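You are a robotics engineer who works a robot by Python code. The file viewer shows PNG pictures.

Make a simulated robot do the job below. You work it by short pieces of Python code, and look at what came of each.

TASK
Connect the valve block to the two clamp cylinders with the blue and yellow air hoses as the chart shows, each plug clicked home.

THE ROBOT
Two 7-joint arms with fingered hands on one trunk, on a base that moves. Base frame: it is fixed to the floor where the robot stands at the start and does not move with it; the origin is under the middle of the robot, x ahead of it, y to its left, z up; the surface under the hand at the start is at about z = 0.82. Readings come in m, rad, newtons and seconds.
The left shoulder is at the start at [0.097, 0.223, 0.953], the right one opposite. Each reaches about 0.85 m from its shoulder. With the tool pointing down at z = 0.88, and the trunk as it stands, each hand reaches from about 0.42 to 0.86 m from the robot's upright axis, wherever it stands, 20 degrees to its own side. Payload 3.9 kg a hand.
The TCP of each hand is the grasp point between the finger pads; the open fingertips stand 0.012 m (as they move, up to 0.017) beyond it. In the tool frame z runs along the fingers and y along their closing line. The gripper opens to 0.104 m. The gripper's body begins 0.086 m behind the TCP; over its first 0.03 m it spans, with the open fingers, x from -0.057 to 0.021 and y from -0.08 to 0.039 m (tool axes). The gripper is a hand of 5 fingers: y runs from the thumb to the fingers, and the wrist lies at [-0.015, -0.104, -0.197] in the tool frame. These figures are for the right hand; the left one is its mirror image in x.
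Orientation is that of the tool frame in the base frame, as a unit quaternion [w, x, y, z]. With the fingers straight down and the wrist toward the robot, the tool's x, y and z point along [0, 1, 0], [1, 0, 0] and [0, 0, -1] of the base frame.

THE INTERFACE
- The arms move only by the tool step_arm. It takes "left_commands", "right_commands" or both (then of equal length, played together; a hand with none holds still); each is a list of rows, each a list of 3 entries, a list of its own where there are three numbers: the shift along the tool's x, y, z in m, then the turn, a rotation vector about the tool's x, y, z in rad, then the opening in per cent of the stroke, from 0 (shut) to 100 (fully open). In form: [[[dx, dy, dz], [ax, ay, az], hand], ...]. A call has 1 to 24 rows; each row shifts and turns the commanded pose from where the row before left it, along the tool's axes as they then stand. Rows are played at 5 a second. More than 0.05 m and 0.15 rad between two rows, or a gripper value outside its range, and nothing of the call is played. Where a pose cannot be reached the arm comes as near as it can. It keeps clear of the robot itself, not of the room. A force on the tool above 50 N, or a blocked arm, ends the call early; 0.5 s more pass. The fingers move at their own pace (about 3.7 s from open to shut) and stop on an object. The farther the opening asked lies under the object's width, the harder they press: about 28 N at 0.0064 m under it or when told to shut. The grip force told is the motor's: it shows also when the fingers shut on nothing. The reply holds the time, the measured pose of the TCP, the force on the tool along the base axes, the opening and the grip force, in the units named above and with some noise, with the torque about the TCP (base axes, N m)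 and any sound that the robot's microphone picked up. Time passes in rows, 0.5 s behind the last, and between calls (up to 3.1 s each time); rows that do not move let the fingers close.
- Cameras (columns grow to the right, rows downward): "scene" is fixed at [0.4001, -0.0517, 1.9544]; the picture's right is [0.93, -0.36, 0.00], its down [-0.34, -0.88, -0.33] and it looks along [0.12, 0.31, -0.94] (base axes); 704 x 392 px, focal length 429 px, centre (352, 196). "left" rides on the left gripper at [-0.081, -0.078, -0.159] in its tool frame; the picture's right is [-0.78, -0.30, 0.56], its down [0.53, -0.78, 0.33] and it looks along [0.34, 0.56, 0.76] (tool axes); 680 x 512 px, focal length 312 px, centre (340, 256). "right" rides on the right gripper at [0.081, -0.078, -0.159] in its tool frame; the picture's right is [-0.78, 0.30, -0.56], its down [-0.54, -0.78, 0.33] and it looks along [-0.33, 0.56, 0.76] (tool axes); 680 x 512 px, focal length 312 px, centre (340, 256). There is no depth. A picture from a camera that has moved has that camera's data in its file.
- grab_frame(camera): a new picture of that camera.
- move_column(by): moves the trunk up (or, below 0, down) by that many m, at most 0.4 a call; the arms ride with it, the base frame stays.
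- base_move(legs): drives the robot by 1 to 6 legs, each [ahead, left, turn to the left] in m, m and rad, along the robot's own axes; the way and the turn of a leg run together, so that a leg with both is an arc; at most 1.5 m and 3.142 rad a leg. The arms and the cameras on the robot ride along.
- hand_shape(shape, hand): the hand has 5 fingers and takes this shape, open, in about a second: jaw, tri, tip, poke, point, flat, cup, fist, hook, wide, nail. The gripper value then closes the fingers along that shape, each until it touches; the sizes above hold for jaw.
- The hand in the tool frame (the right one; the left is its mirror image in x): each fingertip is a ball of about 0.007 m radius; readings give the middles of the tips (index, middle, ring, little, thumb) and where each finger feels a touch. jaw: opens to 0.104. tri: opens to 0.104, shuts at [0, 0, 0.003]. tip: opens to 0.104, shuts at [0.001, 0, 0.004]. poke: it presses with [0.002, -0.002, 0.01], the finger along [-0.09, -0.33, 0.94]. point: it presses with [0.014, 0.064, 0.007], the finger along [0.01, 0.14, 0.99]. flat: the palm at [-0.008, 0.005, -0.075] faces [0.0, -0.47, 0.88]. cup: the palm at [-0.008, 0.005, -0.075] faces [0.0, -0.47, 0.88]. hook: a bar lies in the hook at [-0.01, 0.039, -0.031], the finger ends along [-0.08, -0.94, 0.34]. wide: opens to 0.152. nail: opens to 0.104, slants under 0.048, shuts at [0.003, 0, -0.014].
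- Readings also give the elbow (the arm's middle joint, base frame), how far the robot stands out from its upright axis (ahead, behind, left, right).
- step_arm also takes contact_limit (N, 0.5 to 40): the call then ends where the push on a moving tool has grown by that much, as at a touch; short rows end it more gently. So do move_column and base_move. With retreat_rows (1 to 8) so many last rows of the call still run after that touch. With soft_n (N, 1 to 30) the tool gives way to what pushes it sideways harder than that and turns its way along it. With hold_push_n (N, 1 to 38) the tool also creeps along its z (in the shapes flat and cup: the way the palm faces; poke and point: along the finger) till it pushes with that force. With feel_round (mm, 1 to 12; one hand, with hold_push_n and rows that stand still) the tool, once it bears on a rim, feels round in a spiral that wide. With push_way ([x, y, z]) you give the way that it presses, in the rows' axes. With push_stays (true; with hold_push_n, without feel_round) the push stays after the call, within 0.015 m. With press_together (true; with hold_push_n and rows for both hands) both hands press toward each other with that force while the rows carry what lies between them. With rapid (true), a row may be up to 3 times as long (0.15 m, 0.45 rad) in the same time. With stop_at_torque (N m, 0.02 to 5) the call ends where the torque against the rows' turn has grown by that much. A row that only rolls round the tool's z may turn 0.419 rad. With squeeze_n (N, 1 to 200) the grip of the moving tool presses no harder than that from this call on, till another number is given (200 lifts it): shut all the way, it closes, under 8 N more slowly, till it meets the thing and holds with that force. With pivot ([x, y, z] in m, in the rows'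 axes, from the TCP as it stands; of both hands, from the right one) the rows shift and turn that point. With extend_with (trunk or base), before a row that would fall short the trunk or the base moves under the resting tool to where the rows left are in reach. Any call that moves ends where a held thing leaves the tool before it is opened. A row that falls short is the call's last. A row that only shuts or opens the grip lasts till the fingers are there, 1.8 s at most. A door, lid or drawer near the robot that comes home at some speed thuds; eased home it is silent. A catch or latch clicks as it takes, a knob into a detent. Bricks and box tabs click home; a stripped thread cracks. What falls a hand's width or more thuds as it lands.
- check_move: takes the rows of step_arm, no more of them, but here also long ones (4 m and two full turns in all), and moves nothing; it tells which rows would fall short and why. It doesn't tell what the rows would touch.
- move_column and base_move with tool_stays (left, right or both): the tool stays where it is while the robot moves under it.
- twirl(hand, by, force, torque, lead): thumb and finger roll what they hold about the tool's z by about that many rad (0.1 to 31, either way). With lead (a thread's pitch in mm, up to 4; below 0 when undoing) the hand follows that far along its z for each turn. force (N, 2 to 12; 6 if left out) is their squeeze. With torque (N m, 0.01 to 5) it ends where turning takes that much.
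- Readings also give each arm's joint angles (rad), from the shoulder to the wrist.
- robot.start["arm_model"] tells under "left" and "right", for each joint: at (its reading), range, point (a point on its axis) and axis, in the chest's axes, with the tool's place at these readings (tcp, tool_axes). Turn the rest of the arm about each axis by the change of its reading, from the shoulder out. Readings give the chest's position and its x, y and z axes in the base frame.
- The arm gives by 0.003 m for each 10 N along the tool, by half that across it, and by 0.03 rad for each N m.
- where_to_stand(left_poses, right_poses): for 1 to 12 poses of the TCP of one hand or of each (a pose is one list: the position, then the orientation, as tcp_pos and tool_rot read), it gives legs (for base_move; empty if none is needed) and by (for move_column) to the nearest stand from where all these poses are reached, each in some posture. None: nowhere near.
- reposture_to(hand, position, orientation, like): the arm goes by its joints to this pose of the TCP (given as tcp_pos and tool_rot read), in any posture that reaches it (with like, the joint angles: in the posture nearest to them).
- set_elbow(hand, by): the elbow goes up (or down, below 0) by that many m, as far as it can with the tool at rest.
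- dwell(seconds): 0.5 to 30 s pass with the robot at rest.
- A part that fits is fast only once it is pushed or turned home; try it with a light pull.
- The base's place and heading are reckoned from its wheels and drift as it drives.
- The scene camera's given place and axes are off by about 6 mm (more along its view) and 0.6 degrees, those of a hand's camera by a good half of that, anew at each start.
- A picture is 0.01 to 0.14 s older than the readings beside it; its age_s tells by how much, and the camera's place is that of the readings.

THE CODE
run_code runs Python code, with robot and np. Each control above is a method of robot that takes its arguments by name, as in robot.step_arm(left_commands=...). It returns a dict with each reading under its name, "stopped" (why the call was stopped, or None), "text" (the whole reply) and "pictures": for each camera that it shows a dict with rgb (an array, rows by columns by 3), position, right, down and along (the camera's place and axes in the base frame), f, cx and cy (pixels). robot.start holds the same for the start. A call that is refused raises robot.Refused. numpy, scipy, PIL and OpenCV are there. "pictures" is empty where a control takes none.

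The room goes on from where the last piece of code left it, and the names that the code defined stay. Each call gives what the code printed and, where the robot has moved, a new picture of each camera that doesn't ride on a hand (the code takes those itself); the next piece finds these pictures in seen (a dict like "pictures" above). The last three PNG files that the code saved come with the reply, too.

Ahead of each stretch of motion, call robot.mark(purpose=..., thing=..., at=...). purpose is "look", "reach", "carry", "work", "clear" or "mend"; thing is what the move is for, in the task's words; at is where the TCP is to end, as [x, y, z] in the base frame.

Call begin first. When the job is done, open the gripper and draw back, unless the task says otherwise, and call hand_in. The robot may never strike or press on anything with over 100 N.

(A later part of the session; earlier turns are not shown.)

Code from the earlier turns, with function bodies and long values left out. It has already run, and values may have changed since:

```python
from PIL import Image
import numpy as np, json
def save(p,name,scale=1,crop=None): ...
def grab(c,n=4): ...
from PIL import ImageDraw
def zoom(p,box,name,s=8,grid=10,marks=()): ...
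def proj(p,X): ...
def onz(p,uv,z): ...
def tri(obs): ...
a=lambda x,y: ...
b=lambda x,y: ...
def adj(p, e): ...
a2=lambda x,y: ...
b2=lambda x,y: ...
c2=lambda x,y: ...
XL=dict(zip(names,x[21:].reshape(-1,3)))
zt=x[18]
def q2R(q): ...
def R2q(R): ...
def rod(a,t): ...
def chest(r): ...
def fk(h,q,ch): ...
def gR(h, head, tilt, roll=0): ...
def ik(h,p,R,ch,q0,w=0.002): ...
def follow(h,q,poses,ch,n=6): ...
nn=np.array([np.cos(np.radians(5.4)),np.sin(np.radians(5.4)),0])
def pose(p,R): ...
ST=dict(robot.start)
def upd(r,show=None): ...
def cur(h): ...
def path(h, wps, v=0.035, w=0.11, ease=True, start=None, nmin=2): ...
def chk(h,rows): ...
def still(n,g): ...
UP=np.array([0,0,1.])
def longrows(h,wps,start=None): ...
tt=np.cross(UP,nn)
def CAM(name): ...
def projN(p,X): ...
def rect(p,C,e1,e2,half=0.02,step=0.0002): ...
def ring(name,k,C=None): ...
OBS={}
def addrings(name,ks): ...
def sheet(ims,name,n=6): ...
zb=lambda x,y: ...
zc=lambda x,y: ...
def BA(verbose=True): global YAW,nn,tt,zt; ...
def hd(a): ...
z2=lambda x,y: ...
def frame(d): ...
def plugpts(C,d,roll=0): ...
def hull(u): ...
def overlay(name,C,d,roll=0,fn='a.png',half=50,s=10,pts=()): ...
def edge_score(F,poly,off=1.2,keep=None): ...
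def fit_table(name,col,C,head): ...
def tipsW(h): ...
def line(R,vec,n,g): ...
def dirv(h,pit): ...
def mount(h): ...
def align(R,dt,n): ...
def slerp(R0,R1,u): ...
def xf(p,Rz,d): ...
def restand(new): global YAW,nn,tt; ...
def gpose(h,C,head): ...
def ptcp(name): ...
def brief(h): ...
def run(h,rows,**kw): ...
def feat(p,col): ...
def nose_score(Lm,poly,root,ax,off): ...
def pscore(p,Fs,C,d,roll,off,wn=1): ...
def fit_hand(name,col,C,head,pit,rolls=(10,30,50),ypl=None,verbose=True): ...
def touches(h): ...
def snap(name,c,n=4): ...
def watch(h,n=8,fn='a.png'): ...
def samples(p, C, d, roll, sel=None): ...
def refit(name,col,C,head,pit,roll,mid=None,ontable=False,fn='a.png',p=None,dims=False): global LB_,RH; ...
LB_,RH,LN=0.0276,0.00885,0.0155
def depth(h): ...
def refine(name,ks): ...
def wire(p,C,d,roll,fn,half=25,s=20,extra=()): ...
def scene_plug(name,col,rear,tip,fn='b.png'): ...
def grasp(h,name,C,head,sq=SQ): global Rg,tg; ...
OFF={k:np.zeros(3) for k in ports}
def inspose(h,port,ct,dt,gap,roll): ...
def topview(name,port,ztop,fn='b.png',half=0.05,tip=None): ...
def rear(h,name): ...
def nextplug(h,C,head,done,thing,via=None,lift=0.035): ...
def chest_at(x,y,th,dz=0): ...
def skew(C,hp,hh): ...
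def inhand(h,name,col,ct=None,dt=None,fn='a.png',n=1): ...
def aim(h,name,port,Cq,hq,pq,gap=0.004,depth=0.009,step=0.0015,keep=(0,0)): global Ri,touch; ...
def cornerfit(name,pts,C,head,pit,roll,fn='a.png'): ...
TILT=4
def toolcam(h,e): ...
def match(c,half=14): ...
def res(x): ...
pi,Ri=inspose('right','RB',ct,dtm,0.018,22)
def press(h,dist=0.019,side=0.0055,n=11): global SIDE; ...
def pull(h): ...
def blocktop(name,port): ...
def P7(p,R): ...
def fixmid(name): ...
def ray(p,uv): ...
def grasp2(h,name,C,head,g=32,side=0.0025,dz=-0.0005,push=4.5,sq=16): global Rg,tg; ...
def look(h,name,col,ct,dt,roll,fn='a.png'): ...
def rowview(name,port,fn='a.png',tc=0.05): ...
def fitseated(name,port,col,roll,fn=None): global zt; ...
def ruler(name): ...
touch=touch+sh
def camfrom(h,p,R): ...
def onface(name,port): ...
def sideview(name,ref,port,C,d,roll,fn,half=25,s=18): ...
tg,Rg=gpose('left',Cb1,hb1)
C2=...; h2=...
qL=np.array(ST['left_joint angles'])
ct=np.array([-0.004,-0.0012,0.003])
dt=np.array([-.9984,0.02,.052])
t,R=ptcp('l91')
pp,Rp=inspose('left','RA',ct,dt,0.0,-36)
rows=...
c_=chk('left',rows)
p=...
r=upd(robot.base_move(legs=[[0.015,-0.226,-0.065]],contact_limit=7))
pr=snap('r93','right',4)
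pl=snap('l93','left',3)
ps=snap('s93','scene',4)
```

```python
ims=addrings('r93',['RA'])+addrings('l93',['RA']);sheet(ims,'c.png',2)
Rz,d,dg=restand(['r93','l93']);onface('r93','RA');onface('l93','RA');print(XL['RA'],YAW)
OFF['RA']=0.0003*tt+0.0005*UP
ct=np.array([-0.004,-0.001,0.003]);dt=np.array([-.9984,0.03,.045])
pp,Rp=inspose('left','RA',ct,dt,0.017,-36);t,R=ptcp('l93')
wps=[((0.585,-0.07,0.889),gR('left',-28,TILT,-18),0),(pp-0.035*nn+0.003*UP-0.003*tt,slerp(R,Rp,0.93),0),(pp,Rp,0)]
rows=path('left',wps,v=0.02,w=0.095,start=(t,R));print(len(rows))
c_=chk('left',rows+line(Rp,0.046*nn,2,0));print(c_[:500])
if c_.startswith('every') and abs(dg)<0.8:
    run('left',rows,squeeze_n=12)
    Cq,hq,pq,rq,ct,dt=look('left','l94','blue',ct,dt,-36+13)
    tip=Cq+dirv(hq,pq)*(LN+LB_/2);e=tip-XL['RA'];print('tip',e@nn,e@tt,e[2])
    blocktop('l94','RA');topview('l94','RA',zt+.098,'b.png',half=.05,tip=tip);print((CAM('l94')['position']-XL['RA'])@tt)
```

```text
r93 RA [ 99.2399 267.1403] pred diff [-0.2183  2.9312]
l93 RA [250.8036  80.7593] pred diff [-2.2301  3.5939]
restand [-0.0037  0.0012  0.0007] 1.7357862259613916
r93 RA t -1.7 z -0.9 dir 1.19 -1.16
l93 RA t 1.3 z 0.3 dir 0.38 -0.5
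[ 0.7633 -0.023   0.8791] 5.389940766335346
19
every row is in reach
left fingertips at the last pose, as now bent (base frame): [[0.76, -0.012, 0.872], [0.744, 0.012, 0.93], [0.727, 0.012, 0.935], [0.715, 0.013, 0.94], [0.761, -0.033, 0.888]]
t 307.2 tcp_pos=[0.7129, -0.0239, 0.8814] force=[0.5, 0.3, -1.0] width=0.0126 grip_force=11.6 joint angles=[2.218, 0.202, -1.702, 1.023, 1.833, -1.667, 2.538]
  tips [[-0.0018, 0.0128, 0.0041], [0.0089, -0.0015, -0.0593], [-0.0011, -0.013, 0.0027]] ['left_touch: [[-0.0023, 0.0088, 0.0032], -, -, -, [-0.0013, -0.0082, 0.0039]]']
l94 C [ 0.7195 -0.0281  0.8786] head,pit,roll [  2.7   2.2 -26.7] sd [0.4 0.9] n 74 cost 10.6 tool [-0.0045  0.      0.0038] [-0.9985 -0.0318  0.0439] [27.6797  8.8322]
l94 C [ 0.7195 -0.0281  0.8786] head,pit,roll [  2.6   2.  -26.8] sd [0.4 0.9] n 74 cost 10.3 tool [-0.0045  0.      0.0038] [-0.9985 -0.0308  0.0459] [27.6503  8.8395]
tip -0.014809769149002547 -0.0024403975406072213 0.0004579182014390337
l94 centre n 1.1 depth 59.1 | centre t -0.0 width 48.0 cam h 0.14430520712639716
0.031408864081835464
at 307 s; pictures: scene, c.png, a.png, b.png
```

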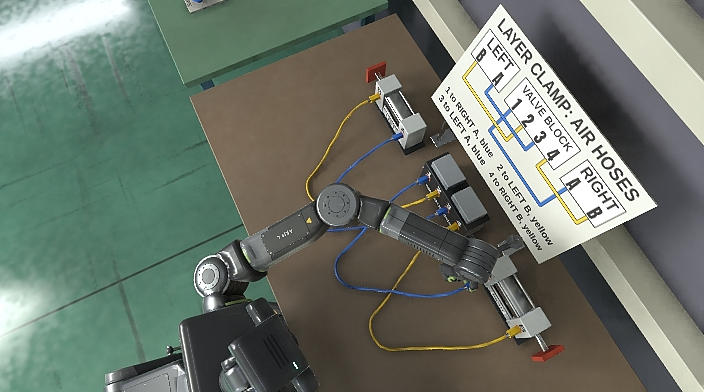

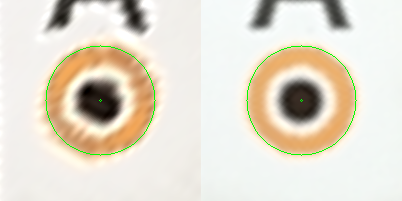

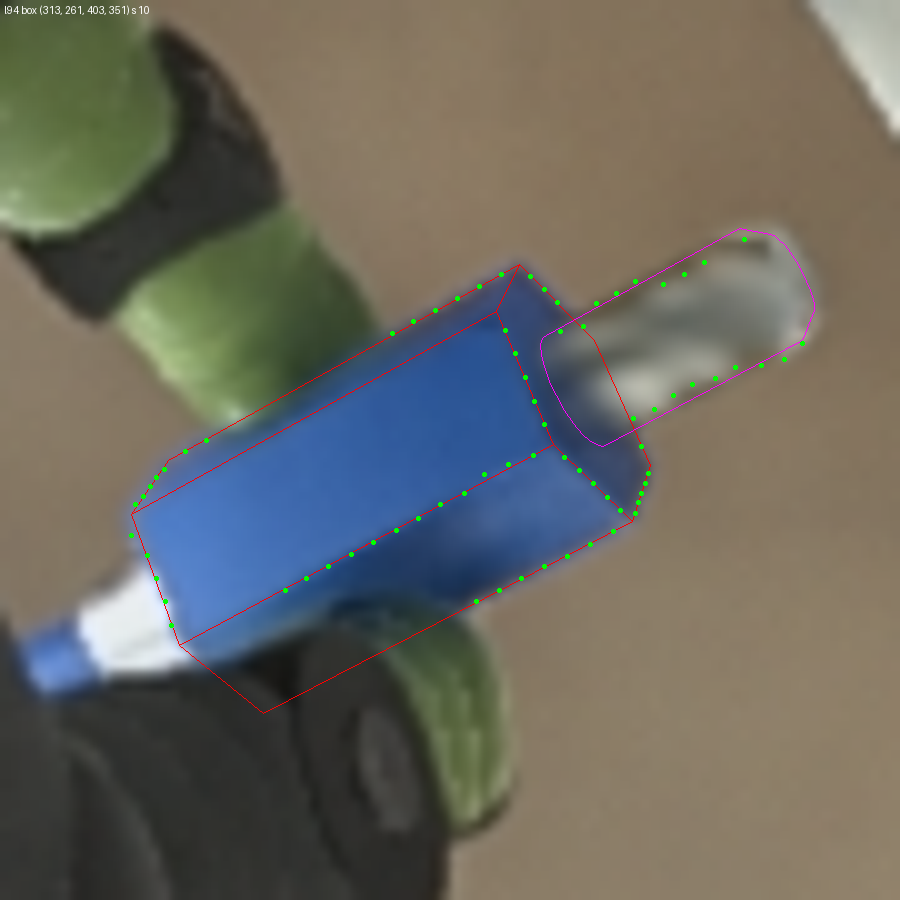

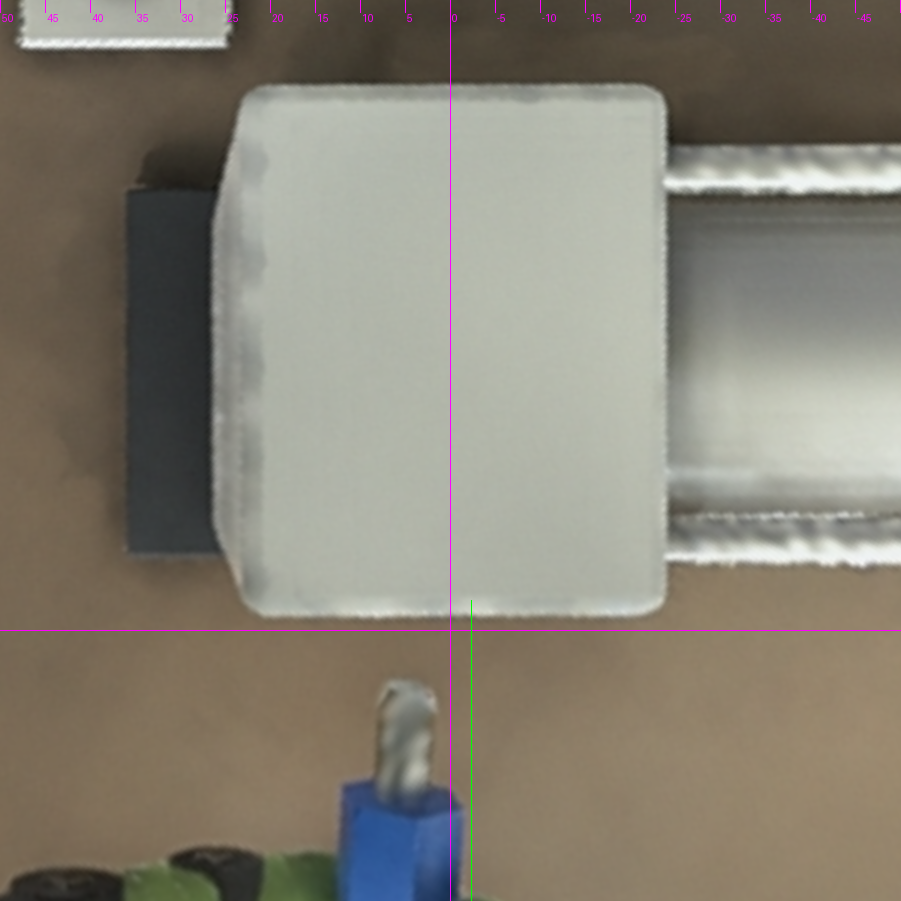

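```python
OFF['RA']=-0.0003*tt+0.0005*UP+0.0008*nn
run('left',aim('left','l94','RA',Cq,hq,pq,gap=0.007,depth=None,keep=(-0.7,1.0)))
Cq,hq,pq,rq,ct,dt=look('left','l95','blue',ct,dt,rq)
tip=Cq+dirv(hq,pq)*(LN+LB_/2);e=tip-XL['RA'];print('tip',e@nn,e@tt,e[2])
blocktop('l95','RA');topview('l95','RA',zt+.098,'b.png',half=.05,tip=tip)
snap('r95','right',6);sideview('r95','r93','RA',Cq,dirv(hq,pq),rq,'c.png')
```

```text
port - tip: n 0.0156 t 0.0021 z 0.0000
t 308.2 tcp_pos=[0.7209, -0.023, 0.8818] force=[0.2, -0.4, 0.0] width=0.0126 grip_force=12.2 joint angles=[2.21, 0.178, -1.7, 0.951, 1.838, -1.686, 2.527]
  tips [[-0.0018, 0.0128, 0.0041], [0.0089, -0.0015, -0.0593], [-0.0011, -0.013, 0.0027]] ['left_touch: [[-0.0025, 0.0089, 0.0038], -, -, -, [-0.0011, -0.0078, 0.0036]]']
l95 C [ 0.7263 -0.0239  0.8782] head,pit,roll [  4.4   1.4 -26.8] sd [0.4 0.9] n 72 cost 8.8 tool [-0.0045  0.0002  0.004 ] [-0.9985 -0.0329  0.0426] [27.6946  8.8496]
l95 C [ 0.7263 -0.0239  0.8782] head,pit,roll [  4.4   1.3 -26.7] sd [0.4 0.9] n 72 cost 8.8 tool [-0.0045  0.0002  0.004 ] [-0.9985 -0.0323  0.0434] [27.6881  8.8449]
tip -0.007594947546374699 0.002055647593668873 -0.0003022872501730056
l95 centre n 0.2 depth 58.8 | centre t 1.6 width 48.1 cam h 0.14307602442669676
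at 308 s; pictures: scene, a.png, b.png, c.png
```

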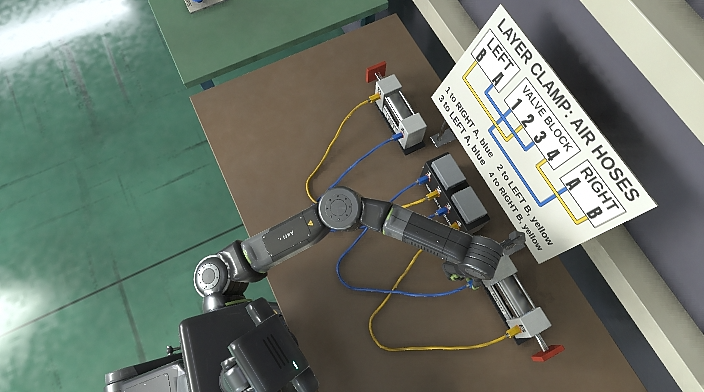

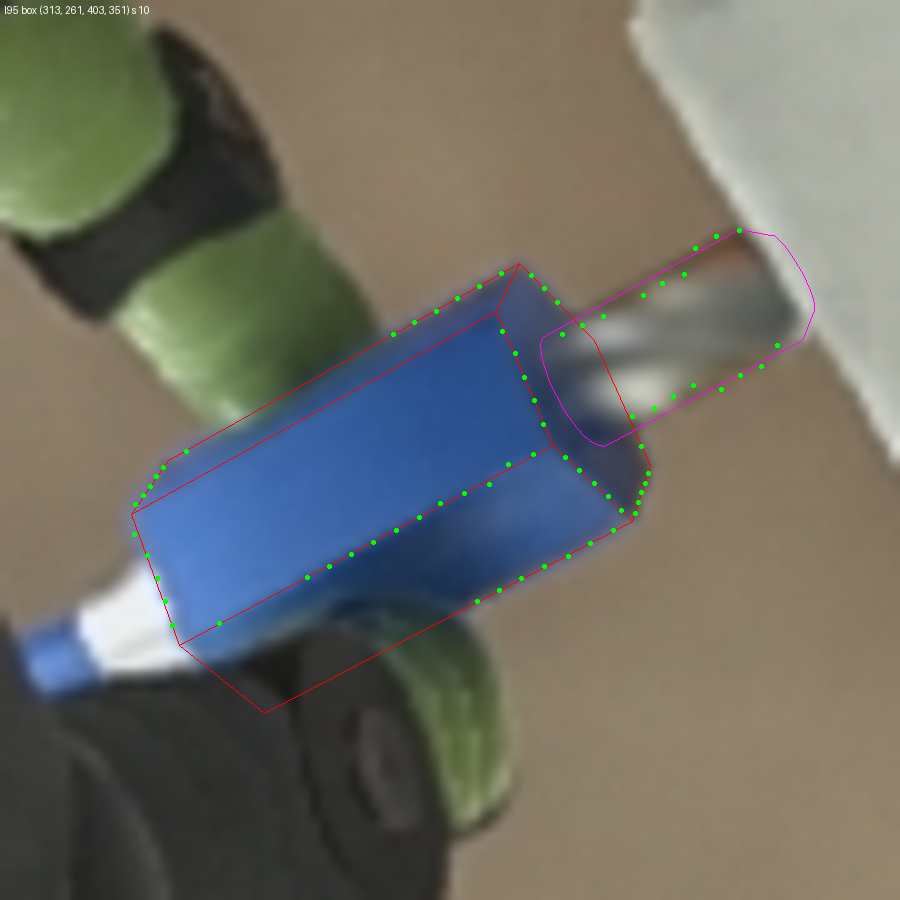

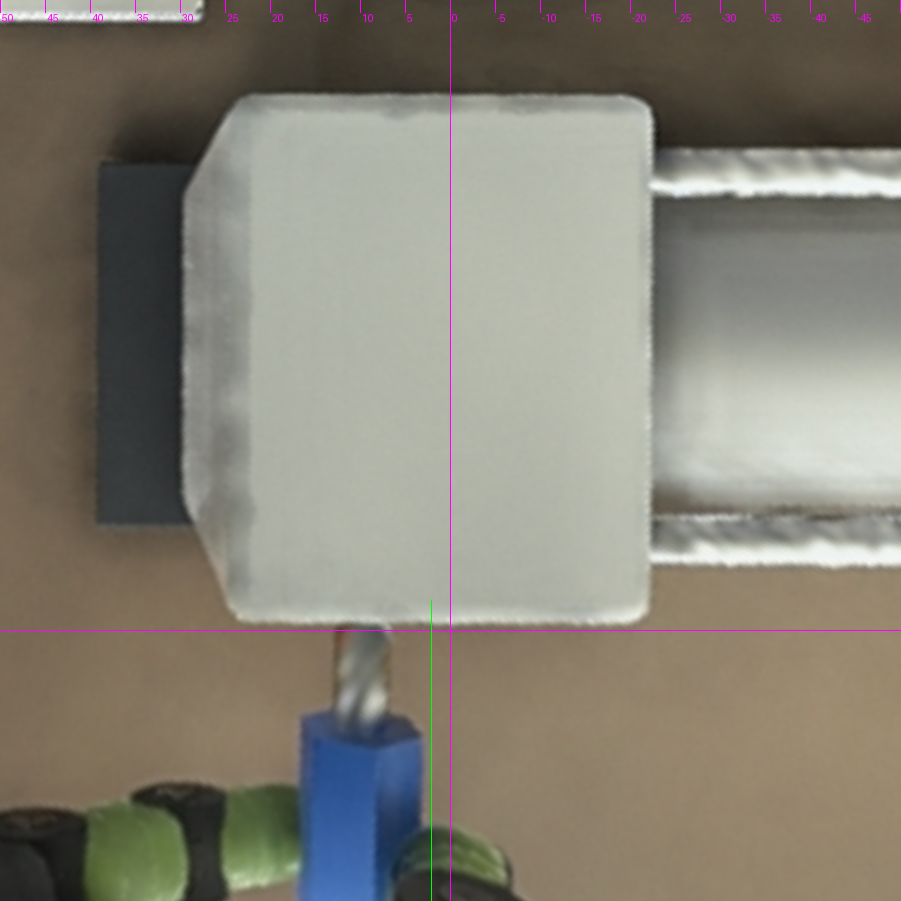

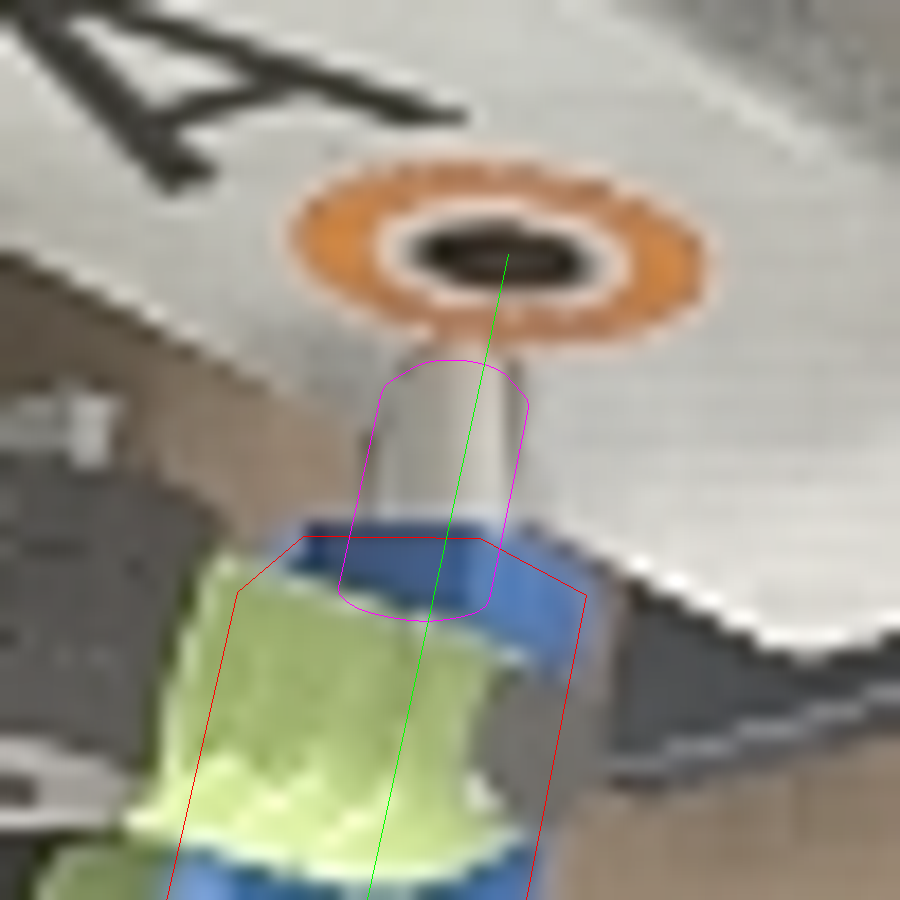

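```python
OFF['RA']=0.0013*tt-0.0006*UP+0.0002*nn
rows=aim('left','l95','RA',Cq,hq,pq,gap=0.004,depth=0.012,keep=(-0.8,1.0))
robot.mark(purpose='work',thing='blue hose plug into RIGHT A',at=(touch+0.0155*nn).tolist())
run('left',rows,contact_limit=8);depth('left')
def sv(name,fn):
    p=snap(name,'right',3);zoom(p,(70,245,130,305),fn,12)
snap('l96','left',1);sv('r96','a.png')
if (ptcp('l96')[0]-touch)@nn>0.0075:
    ok=press('left');print(ok);sv('r97','b.png')
    if ok:
        robot.mark(purpose='work',thing='light pull on the plug in RIGHT A',at=(cur('left')[0]-0.012*nn).tolist())
        print(pull('left'));snap('l98','left',1);im=rowview('l98','RA','c.png',tc=0.0);blocktop('l98','RA')
```

```text
port - tip: n 0.0078 t -0.0008 z -0.0003
t 310.7 tcp_pos=[0.732, -0.023, 0.8817] force=[-2.9, 0.2, -0.9] width=0.0123 grip_force=12.5 joint angles=[2.196, 0.138, -1.698, 0.857, 1.827, -1.705, 2.477]
  tips [[0.0004, 0.0144, 0.0044], [0.0089, -0.0015, -0.0593], [0.0003, -0.0122, 0.0022]] ['left_touch: [[-0.0012, 0.0101, 0.003], -, -, -, [-0.0002, -0.0066, 0.0043]]', "stopped in row 10 (left hand): the force on the tool changed by as much as was asked; the commanded pose now lies on the row's line, as far along as the tool got"]
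depth 0.0026 side -0.0009 up 0.0005 | F n -2.9 t 0.5 z -0.9 [0.01, 0.02, 0.0]
at 311 s; pictures: scene, a.png
```

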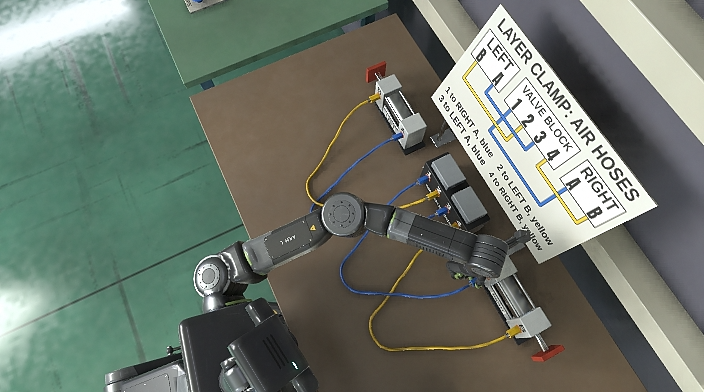

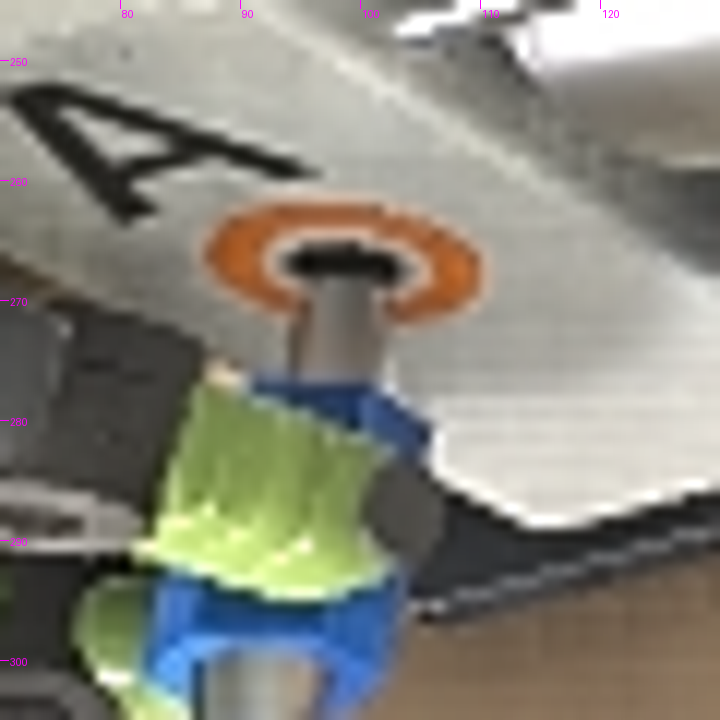

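```python
t,R=ptcp('l96');print((t-touch)@nn,(t-touch)@tt,(t-touch)[2]);d=R@dt
C3,h3,p3,r3=t+R@ct-0.001*nn,np.degrees(np.arctan2(d[1],d[0])),np.degrees(np.arcsin(d[2])),rq
for i in range(2): C3,h3,p3,r3=refit('l96','blue',C3,h3,p3,r3,dims=False)
tip=C3+dirv(h3,p3)*(LN+LB_/2);e=tip-XL['RA'];print('tip',e@nn,e@tt,e[2]);blocktop('l96','RA')
ims=[]
for n_ in ['r93','r95','r96']:
    c=CAM(n_);o,d=ray(c,OBS[('r93','RA')]);P=o+d*((XL['RA']-o)@nn)/(d@nn)
    im,U,V=rect(c,P,-tt,-UP,0.02,0.00008);im=Image.fromarray(im);dr=ImageDraw.Draw(im)
    dr.line([(250,0),(250,500)],fill=(255,0,255));dr.line([(0,250),(500,250)],fill=(255,0,255));dr.line([(250,250),(250-238,250+232)],fill=(0,255,0))
    ims.append(np.array(im))
sheet(ims,'b.png',3)
```

```text
0.0018619687531809394 -0.0003472254409868387 0.00040384838043983073
l96 C [ 0.7336 -0.0231  0.8776] head,pit,roll [  8.5  -4.2 -24.1] sd [0.4 0.8] n 64 cost 5.3 tool [-0.0021  0.0017  0.0038] [-0.9947  0.0717  0.0731] 
l96 C [ 0.7336 -0.0231  0.8776] head,pit,roll [  8.4  -4.1 -24.1] sd [0.4 0.8] n 64 cost 5.1 tool [-0.0022  0.0017  0.0038] [-0.9949  0.0704  0.0727] 
tip -0.00040562244843086423 0.004191194128853581 -0.003643523883547828
l96 centre n -0.1 depth 59.4 | centre t 1.8 width 49.4 cam h 0.14274929343115772
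at 311 s; pictures: a.png, b.png
```

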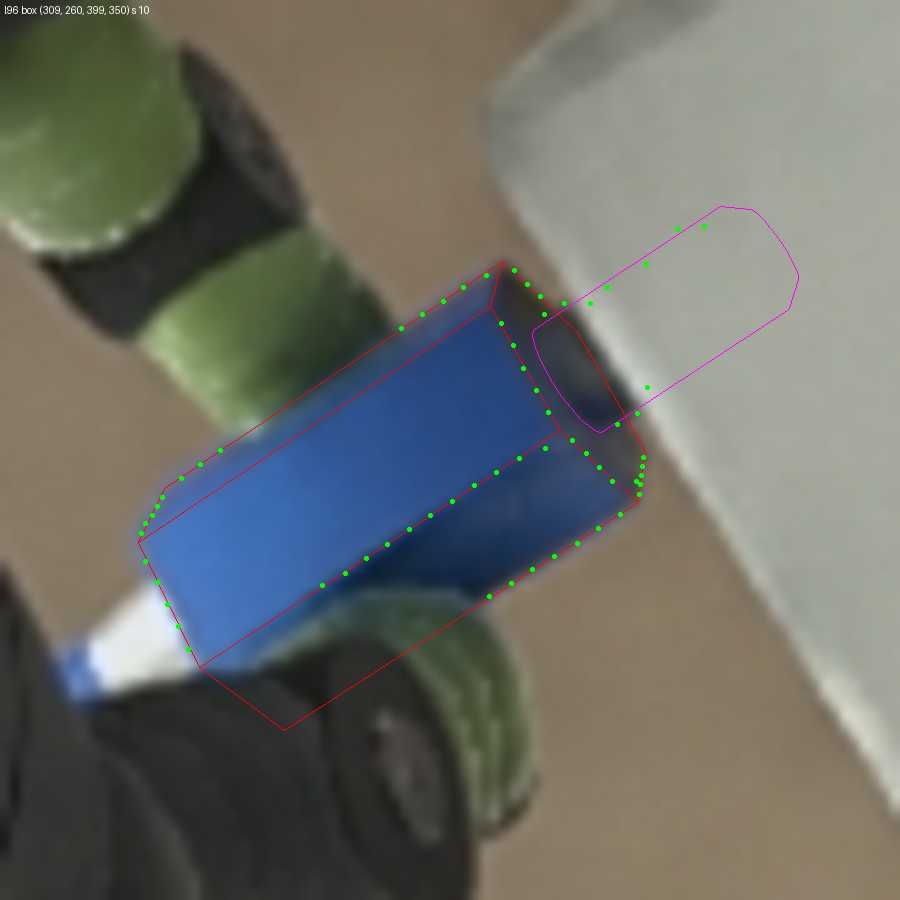

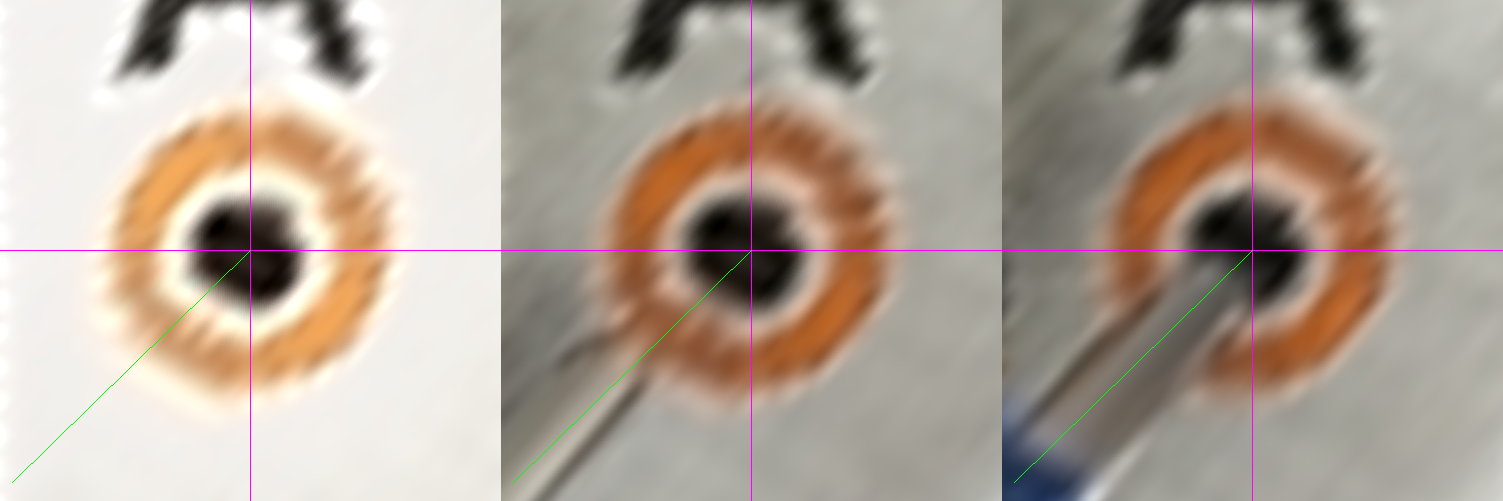

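```python
OFF['RA']=0.0011*tt-0.0006*UP
ct3,dt3=R.T@(C3-t),R.T@dirv(h3,p3);ctm=0.7*ct3+0.3*ct;dtm=0.7*dt3+0.3*dt;dtm/=np.linalg.norm(dtm);d=R@dtm
rows0=line(R,-0.003*nn,1,0)
rows=aim('left','l96','RA',t+R@ctm,np.degrees(np.arctan2(d[1],d[0])),np.degrees(np.arcsin(d[2])),gap=0.005,depth=None,keep=(0.7,-0.7))
rows=rows0+path('left',[(touch-0.005*nn,Ri,0)],v=0.004,w=0.05,ease=False,start=(t-0.002*nn,R),nmin=2)
run('left',rows)
def relook(name,ct,dt,rq):
    snap(name,'left',1);t,R=ptcp(name);d=R@dt
    C3,h3,p3,r3=t+R@ct,np.degrees(np.arctan2(d[1],d[0])),np.degrees(np.arcsin(d[2])),rq
    for i in range(2): C3,h3,p3,r3=refit(name,'blue',C3,h3,p3,r3,dims=False)
    tip=C3+dirv(h3,p3)*(LN+LB_/2);e=tip-XL['RA'];print('tip',e@nn,e@tt,e[2]);blocktop(name,'RA');topview(name,'RA',zt+.098,'b.png',half=.05,tip=tip)
    return C3,h3,p3,r3,R.T@(C3-t),R.T@dirv(h3,p3)
Cq,hq,pq,rq,ct,dt=relook('l97',ctm,dtm,r3)
snap('r97','right',6);sideview('r97','r93','RA',Cq,dirv(hq,pq),rq,'c.png')
```

```text
port - tip: n -0.0004 t -0.0021 z 0.0021
t 311.5 tcp_pos=[0.7252, -0.0253, 0.8844] force=[-0.4, 0.0, -1.0] width=0.0122 grip_force=12.7 joint angles=[2.21, 0.173, -1.693, 0.949, 1.813, -1.677, 2.517]
  tips [[0.0004, 0.0144, 0.0044], [0.0089, -0.0015, -0.0593], [-0.0015, -0.0129, 0.0026]] ['left_touch: [[-0.0014, 0.0085, 0.0024], -, -, -, [0.0003, -0.0066, 0.0046]]']
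l97 C [ 0.7292 -0.0264  0.8802] head,pit,roll [  8.4  -2.5 -24.7] sd [0.3 0.8] n 76 cost 5.8 tool [-0.0033  0.0014  0.0036] [-0.9944  0.0836  0.0645] 
l97 C [ 0.7292 -0.0264  0.8802] head,pit,roll [  8.4  -2.5 -24.6] sd [0.3 0.8] n 76 cost 6.2 tool [-0.0033  0.0014  0.0036] [-0.9944  0.0836  0.0649] 
tip -0.005015466279220956 0.001341865429210734 -0.00020499794213524325
l97 centre n 0.5 depth 58.8 | centre t 0.6 width 48.1 cam h 0.14691532675424324
at 312 s; pictures: scene, a.png, b.png, c.png
```

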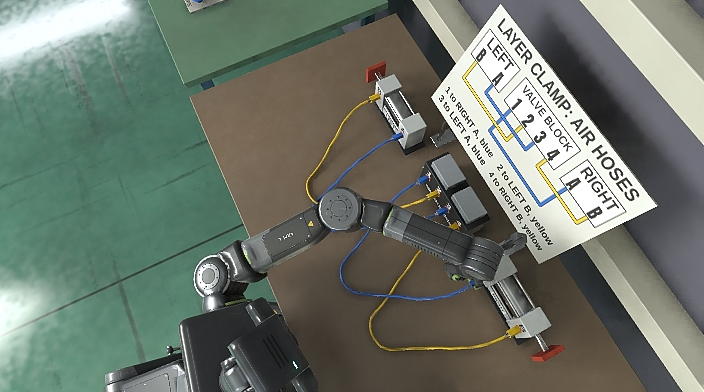

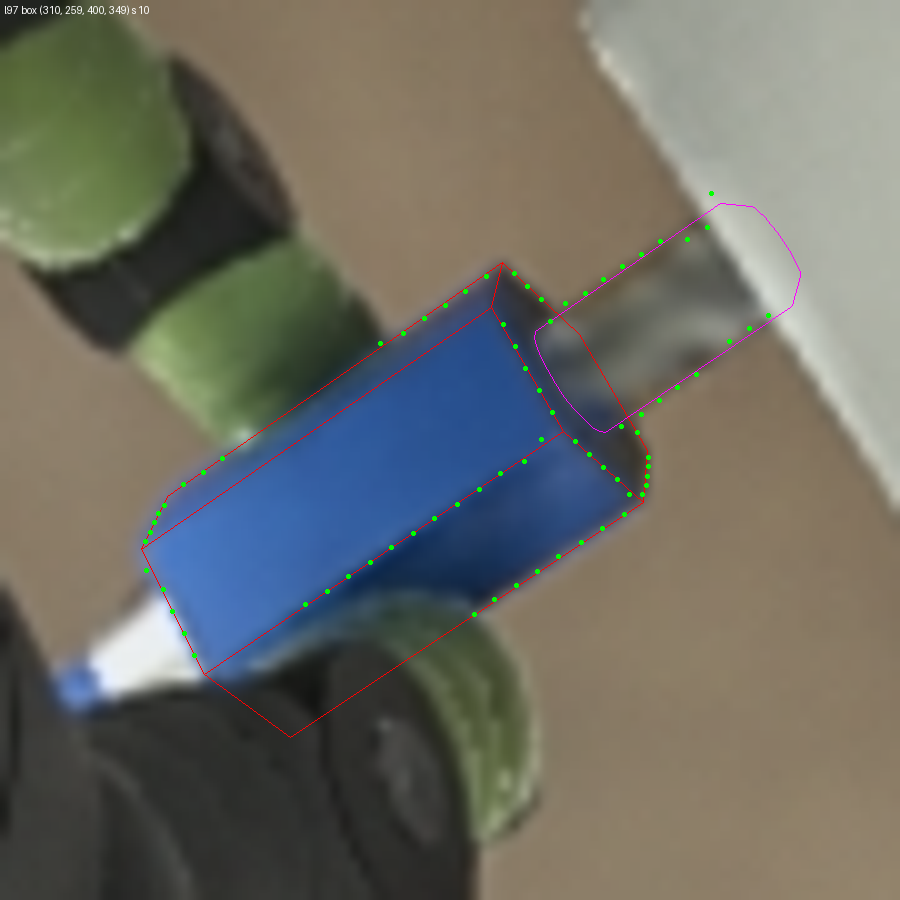

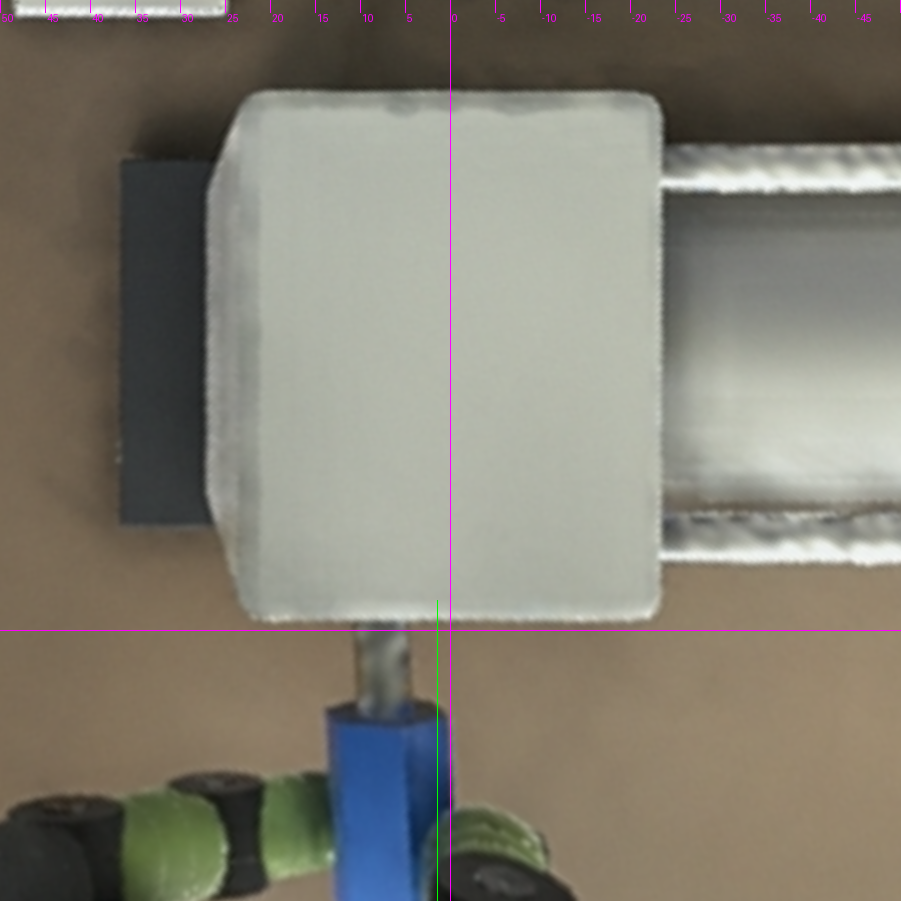

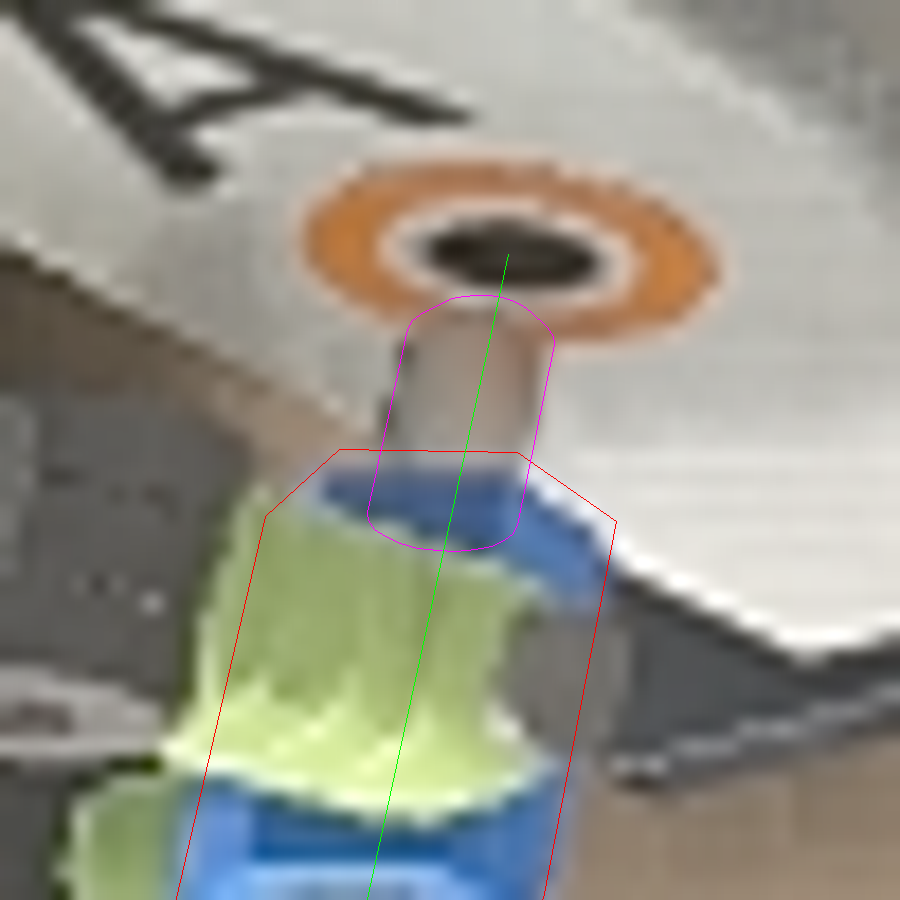

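```python
OFF['RA']=0.0004*tt-0.0005*UP+0.0005*nn
rows=aim('left','l97','RA',Cq,hq,pq,gap=0.003,depth=0.012,keep=(1.8,-1.5))
run('left',rows,contact_limit=8);depth('left')
snap('l99','left',1);sv('r99','a.png')
if (ptcp('l99')[0]-touch)@nn>0.0075:
    ok=press('left');print(ok);sv('r100','b.png')
    if ok:
        robot.mark(purpose='work',thing='light pull on the plug in RIGHT A',at=(cur('left')[0]-0.012*nn).tolist())
        print(pull('left'));snap('l101','left',1);im=rowview('l101','RA','c.png',tc=0.0);blocktop('l101','RA')
```

```text
port - tip: n 0.0055 t -0.0009 z -0.0003
t 314.3 tcp_pos=[0.7404, -0.0225, 0.8822] force=[-6.5, 0.7, -1.3] width=0.0129 grip_force=11.7 joint angles=[2.192, 0.136, -1.693, 0.85, 1.787, -1.674, 2.431]
  tips [[-0.0008, 0.0126, 0.0036], [0.0089, -0.0015, -0.0593], [0.0001, -0.0123, 0.0022]] ['left_touch: [[-0.0008, 0.0091, 0.0023], -, -, -, [0.0003, -0.0078, 0.0041]]']
depth 0.0096 side 0.0022 up -0.0006 | F n -6.4 t 1.3 z -1.3 [0.04, 0.04, 0.05]
t 317.0 tcp_pos=[0.7532, -0.0261, 0.8834] force=[-22.1, 4.5, -2.5] width=0.0108 grip_force=28.4 joint angles=[2.175, 0.049, -1.691, 0.665, 1.778, -1.703, 2.335]
  tips [[0.0, 0.0165, 0.0042], [0.0089, -0.0015, -0.0593], [0.0046, -0.0073, 0.0003]] ['left_touch: [[-0.0007, 0.013, 0.0029], -, -, -, [0.0047, -0.0022, 0.0025]]', 'heard: snap']
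depth 0.0220 side -0.0026 up 0.0006 | F n -21.6 t 6.6 z -2.5 [0.02, 0.23, 0.22]
True
t 318.7 tcp_pos=[0.7441, -0.0234, 0.8809] force=[-1.3, -0.5, -1.6] width=0.0108 grip_force=18.0 joint angles=[2.183, 0.129, -1.681, 0.833, 1.773, -1.679, 2.426]
  tips [[-0.0098, 0.0131, 0.0048], [0.0089, -0.0015, -0.0593], [-0.0006, -0.0115, 0.0019]] ['left_mean force: [1.41, -0.33, -0.1]', 'left_touch: [[-0.0106, 0.0094, 0.0037], -, -, -, [-0.0003, -0.0064, 0.0037]]']
depth 0.0132 side 0.0009 up -0.0019 | F n -1.3 t -0.4 z -1.6 [-0.05, 0.19, 0.17]
t 319.9 tcp_pos=[0.7457, -0.0236, 0.8821] force=[5.4, -0.8, -2.3] width=0.0108 grip_force=18.2 joint angles=[2.189, 0.138, -1.677, 0.85, 1.77, -1.676, 2.436]
  tips [[-0.0069, 0.013, 0.0046], [0.0089, -0.0015, -0.0593], [-0.0012, -0.0113, 0.002]] ['left_mean force: [5.14, -0.67, -0.9]', 'left_touch: [[-0.0059, 0.0088, 0.0043], -, -, -, [-0.0014, -0.0062, 0.0023]]']
depth 0.0148 side 0.0006 up -0.0007 | F n 5.3 t -1.3 z -2.3 [-0.03, 0.05, 0.02]
True
cam 0.05011479899292105 0.031597841372533034 0.18669615924036076
l101 centre n 0.8 depth 59.1 | centre t 1.1 width 47.7 cam h 0.1473549212705999
at 320 s; pictures: scene, a.png, b.png, c.png
```

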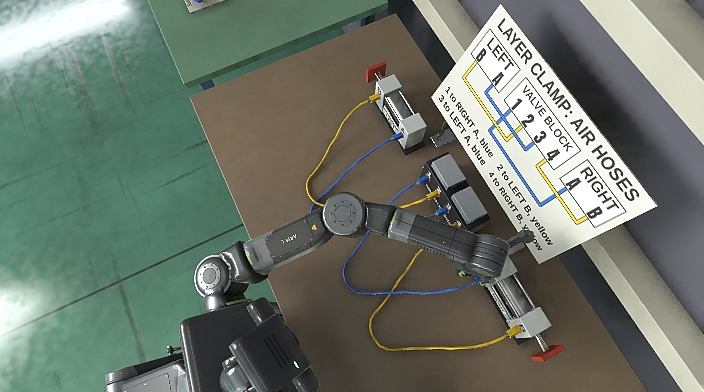

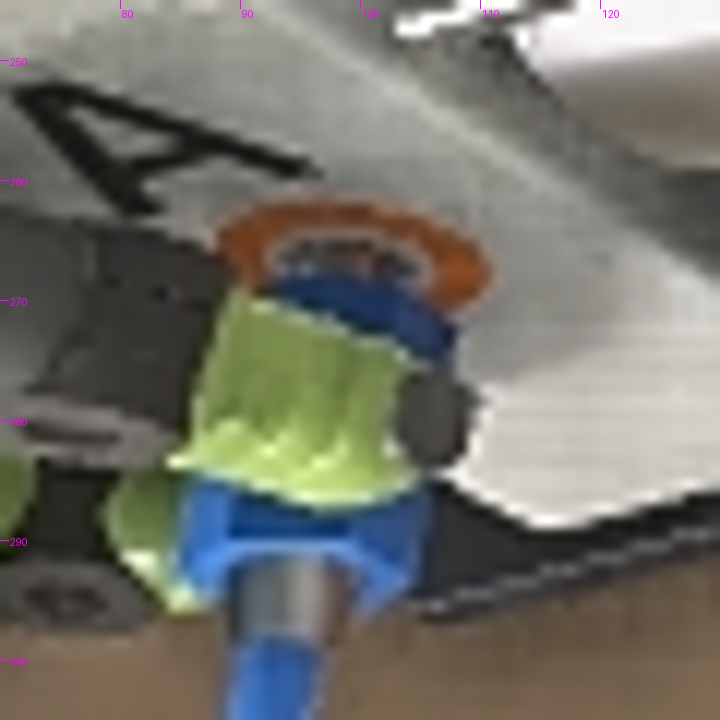

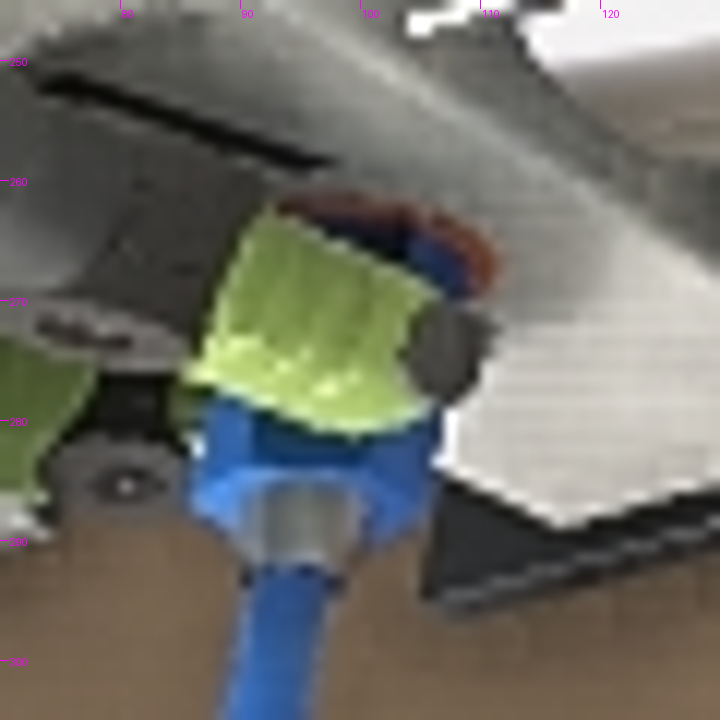

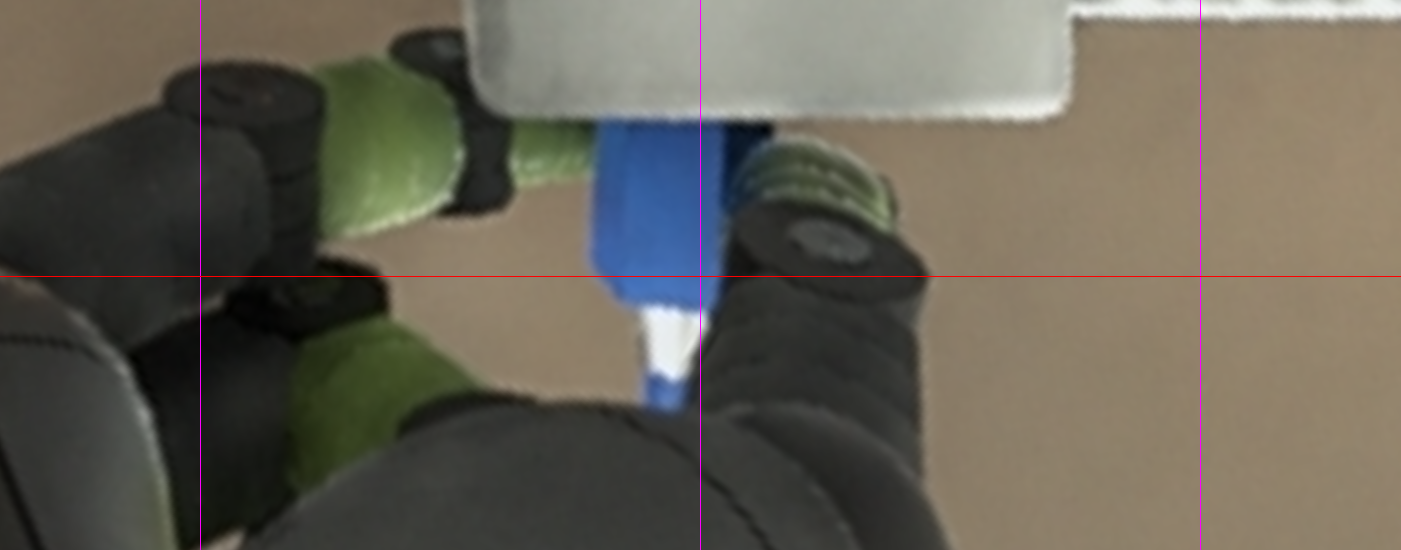

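```python
p0,R0=cur('left');back=p0-0.022*nn-0.04*R0[:,2];end=np.array([0.53,0.10,0.975]);Re=gR('left',-70,10,0)
rows=path('left',[(back,R0,34),(end,Re,100)],v=0.025,w=0.095)
c_=chk('left',rows);print(len(rows),c_[:100])
if c_.startswith('every'):
    robot.mark(purpose='clear',thing='blue hose plug in RIGHT A',at=end.tolist());run('left',still(1,28))
    r=upd(robot.step_arm(left_commands=rows,right_commands=still(len(rows),100)));print(r['text'])
    pl=snap('l102','left',5);pr=snap('r102','right',5);ps=snap('s102','scene',6);save(pl,'a.png',2);save(pr,'b.png',2);zoom(ps,(270,40,620,392),'c.png',3)
```

```text
19 every row is in reach
left fingertips at the last pose, as now bent (base frame): [[0.542, 0.1, 0.97
t 322.3 tcp_pos=[0.7456, -0.0235, 0.8819] force=[0.1, 0.2, -0.7] width=0.0302 grip_force=0.1 joint angles=[2.185, 0.133, -1.677, 0.838, 1.77, -1.679, 2.426]
  tips [[-0.0009, 0.0222, 0.0037], [0.0087, -0.0044, -0.0485], [-0.0004, -0.0221, 0.0031]] ['left_mean force: [0.97, -0.39, -0.13]']
time: 326.6
left_tcp_pos: [0.5278, 0.1028, 0.9746]
left_tool_rot: [0.073, 0.574, 0.814, -0.048]
left_force: [0.2, -0.5, 0.0]
left_ft_torque: [-0.01, 0.01, 0.0]
left_width: 0.099
left_grip_force: 0.1
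left_shape: tip
left_fingertips: [[-0.0007, 0.0584, 0.002], [0.0095, -0.0038, -0.0467], [0.0246, -0.0073, -0.057], [0.0357, -0.0079, -0.0626], [-0.0002, -0.0592, 0.0018]]
left_joint angles: [2.534, 0.805, -1.515, 2.157, 1.567, -1.721, 1.772]
left_elbow: [0.3692, 0.4063, 1.1036]
right_tcp_pos: [0.6243, -0.3082, 0.9768]
right_tool_rot: [-0.252, 0.792, 0.49, 0.264]
right_force: [-0.4, -0.4, 0.0]
right_ft_torque: [0.01, 0.02, 0.0]
right_width: 0.1001
right_grip_force: 0.2
right_shape: tip
right_fingertips: [[0.0012, 0.054, 0.0043], [-0.0094, -0.0044, -0.0472], [-0.0251, -0.0071, -0.0559], [-0.0361, -0.0076, -0.0618], [0.0002, -0.0591, 0.0017]]
right_joint angles: [2.126, 1.182, -1.321, 1.817, -1.541, 1.189, -1.794]
right_elbow: [0.2572, -0.5534, 0.9939]
left joints allow a turn about the tool's z of: [4.189, -1.92]
right joints allow a turn about the tool's z of: [2.094, -0.873]
trunk travel left (down, up): [-0.096, 0.296]
robot x, y, heading: [0.0531, -0.0203, -0.057]
stands out: [0.648, 0.447, 0.509, 0.59]
chest position: [0.1151, -0.025, 0.9674]
chest axes: [[0.9503, -0.0549, -0.3063], [0.0579, 0.9983, 0.0007], [0.3058, -0.0184, 0.9519]]
at 327 s; pictures: scene, a.png, b.png, c.png
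```

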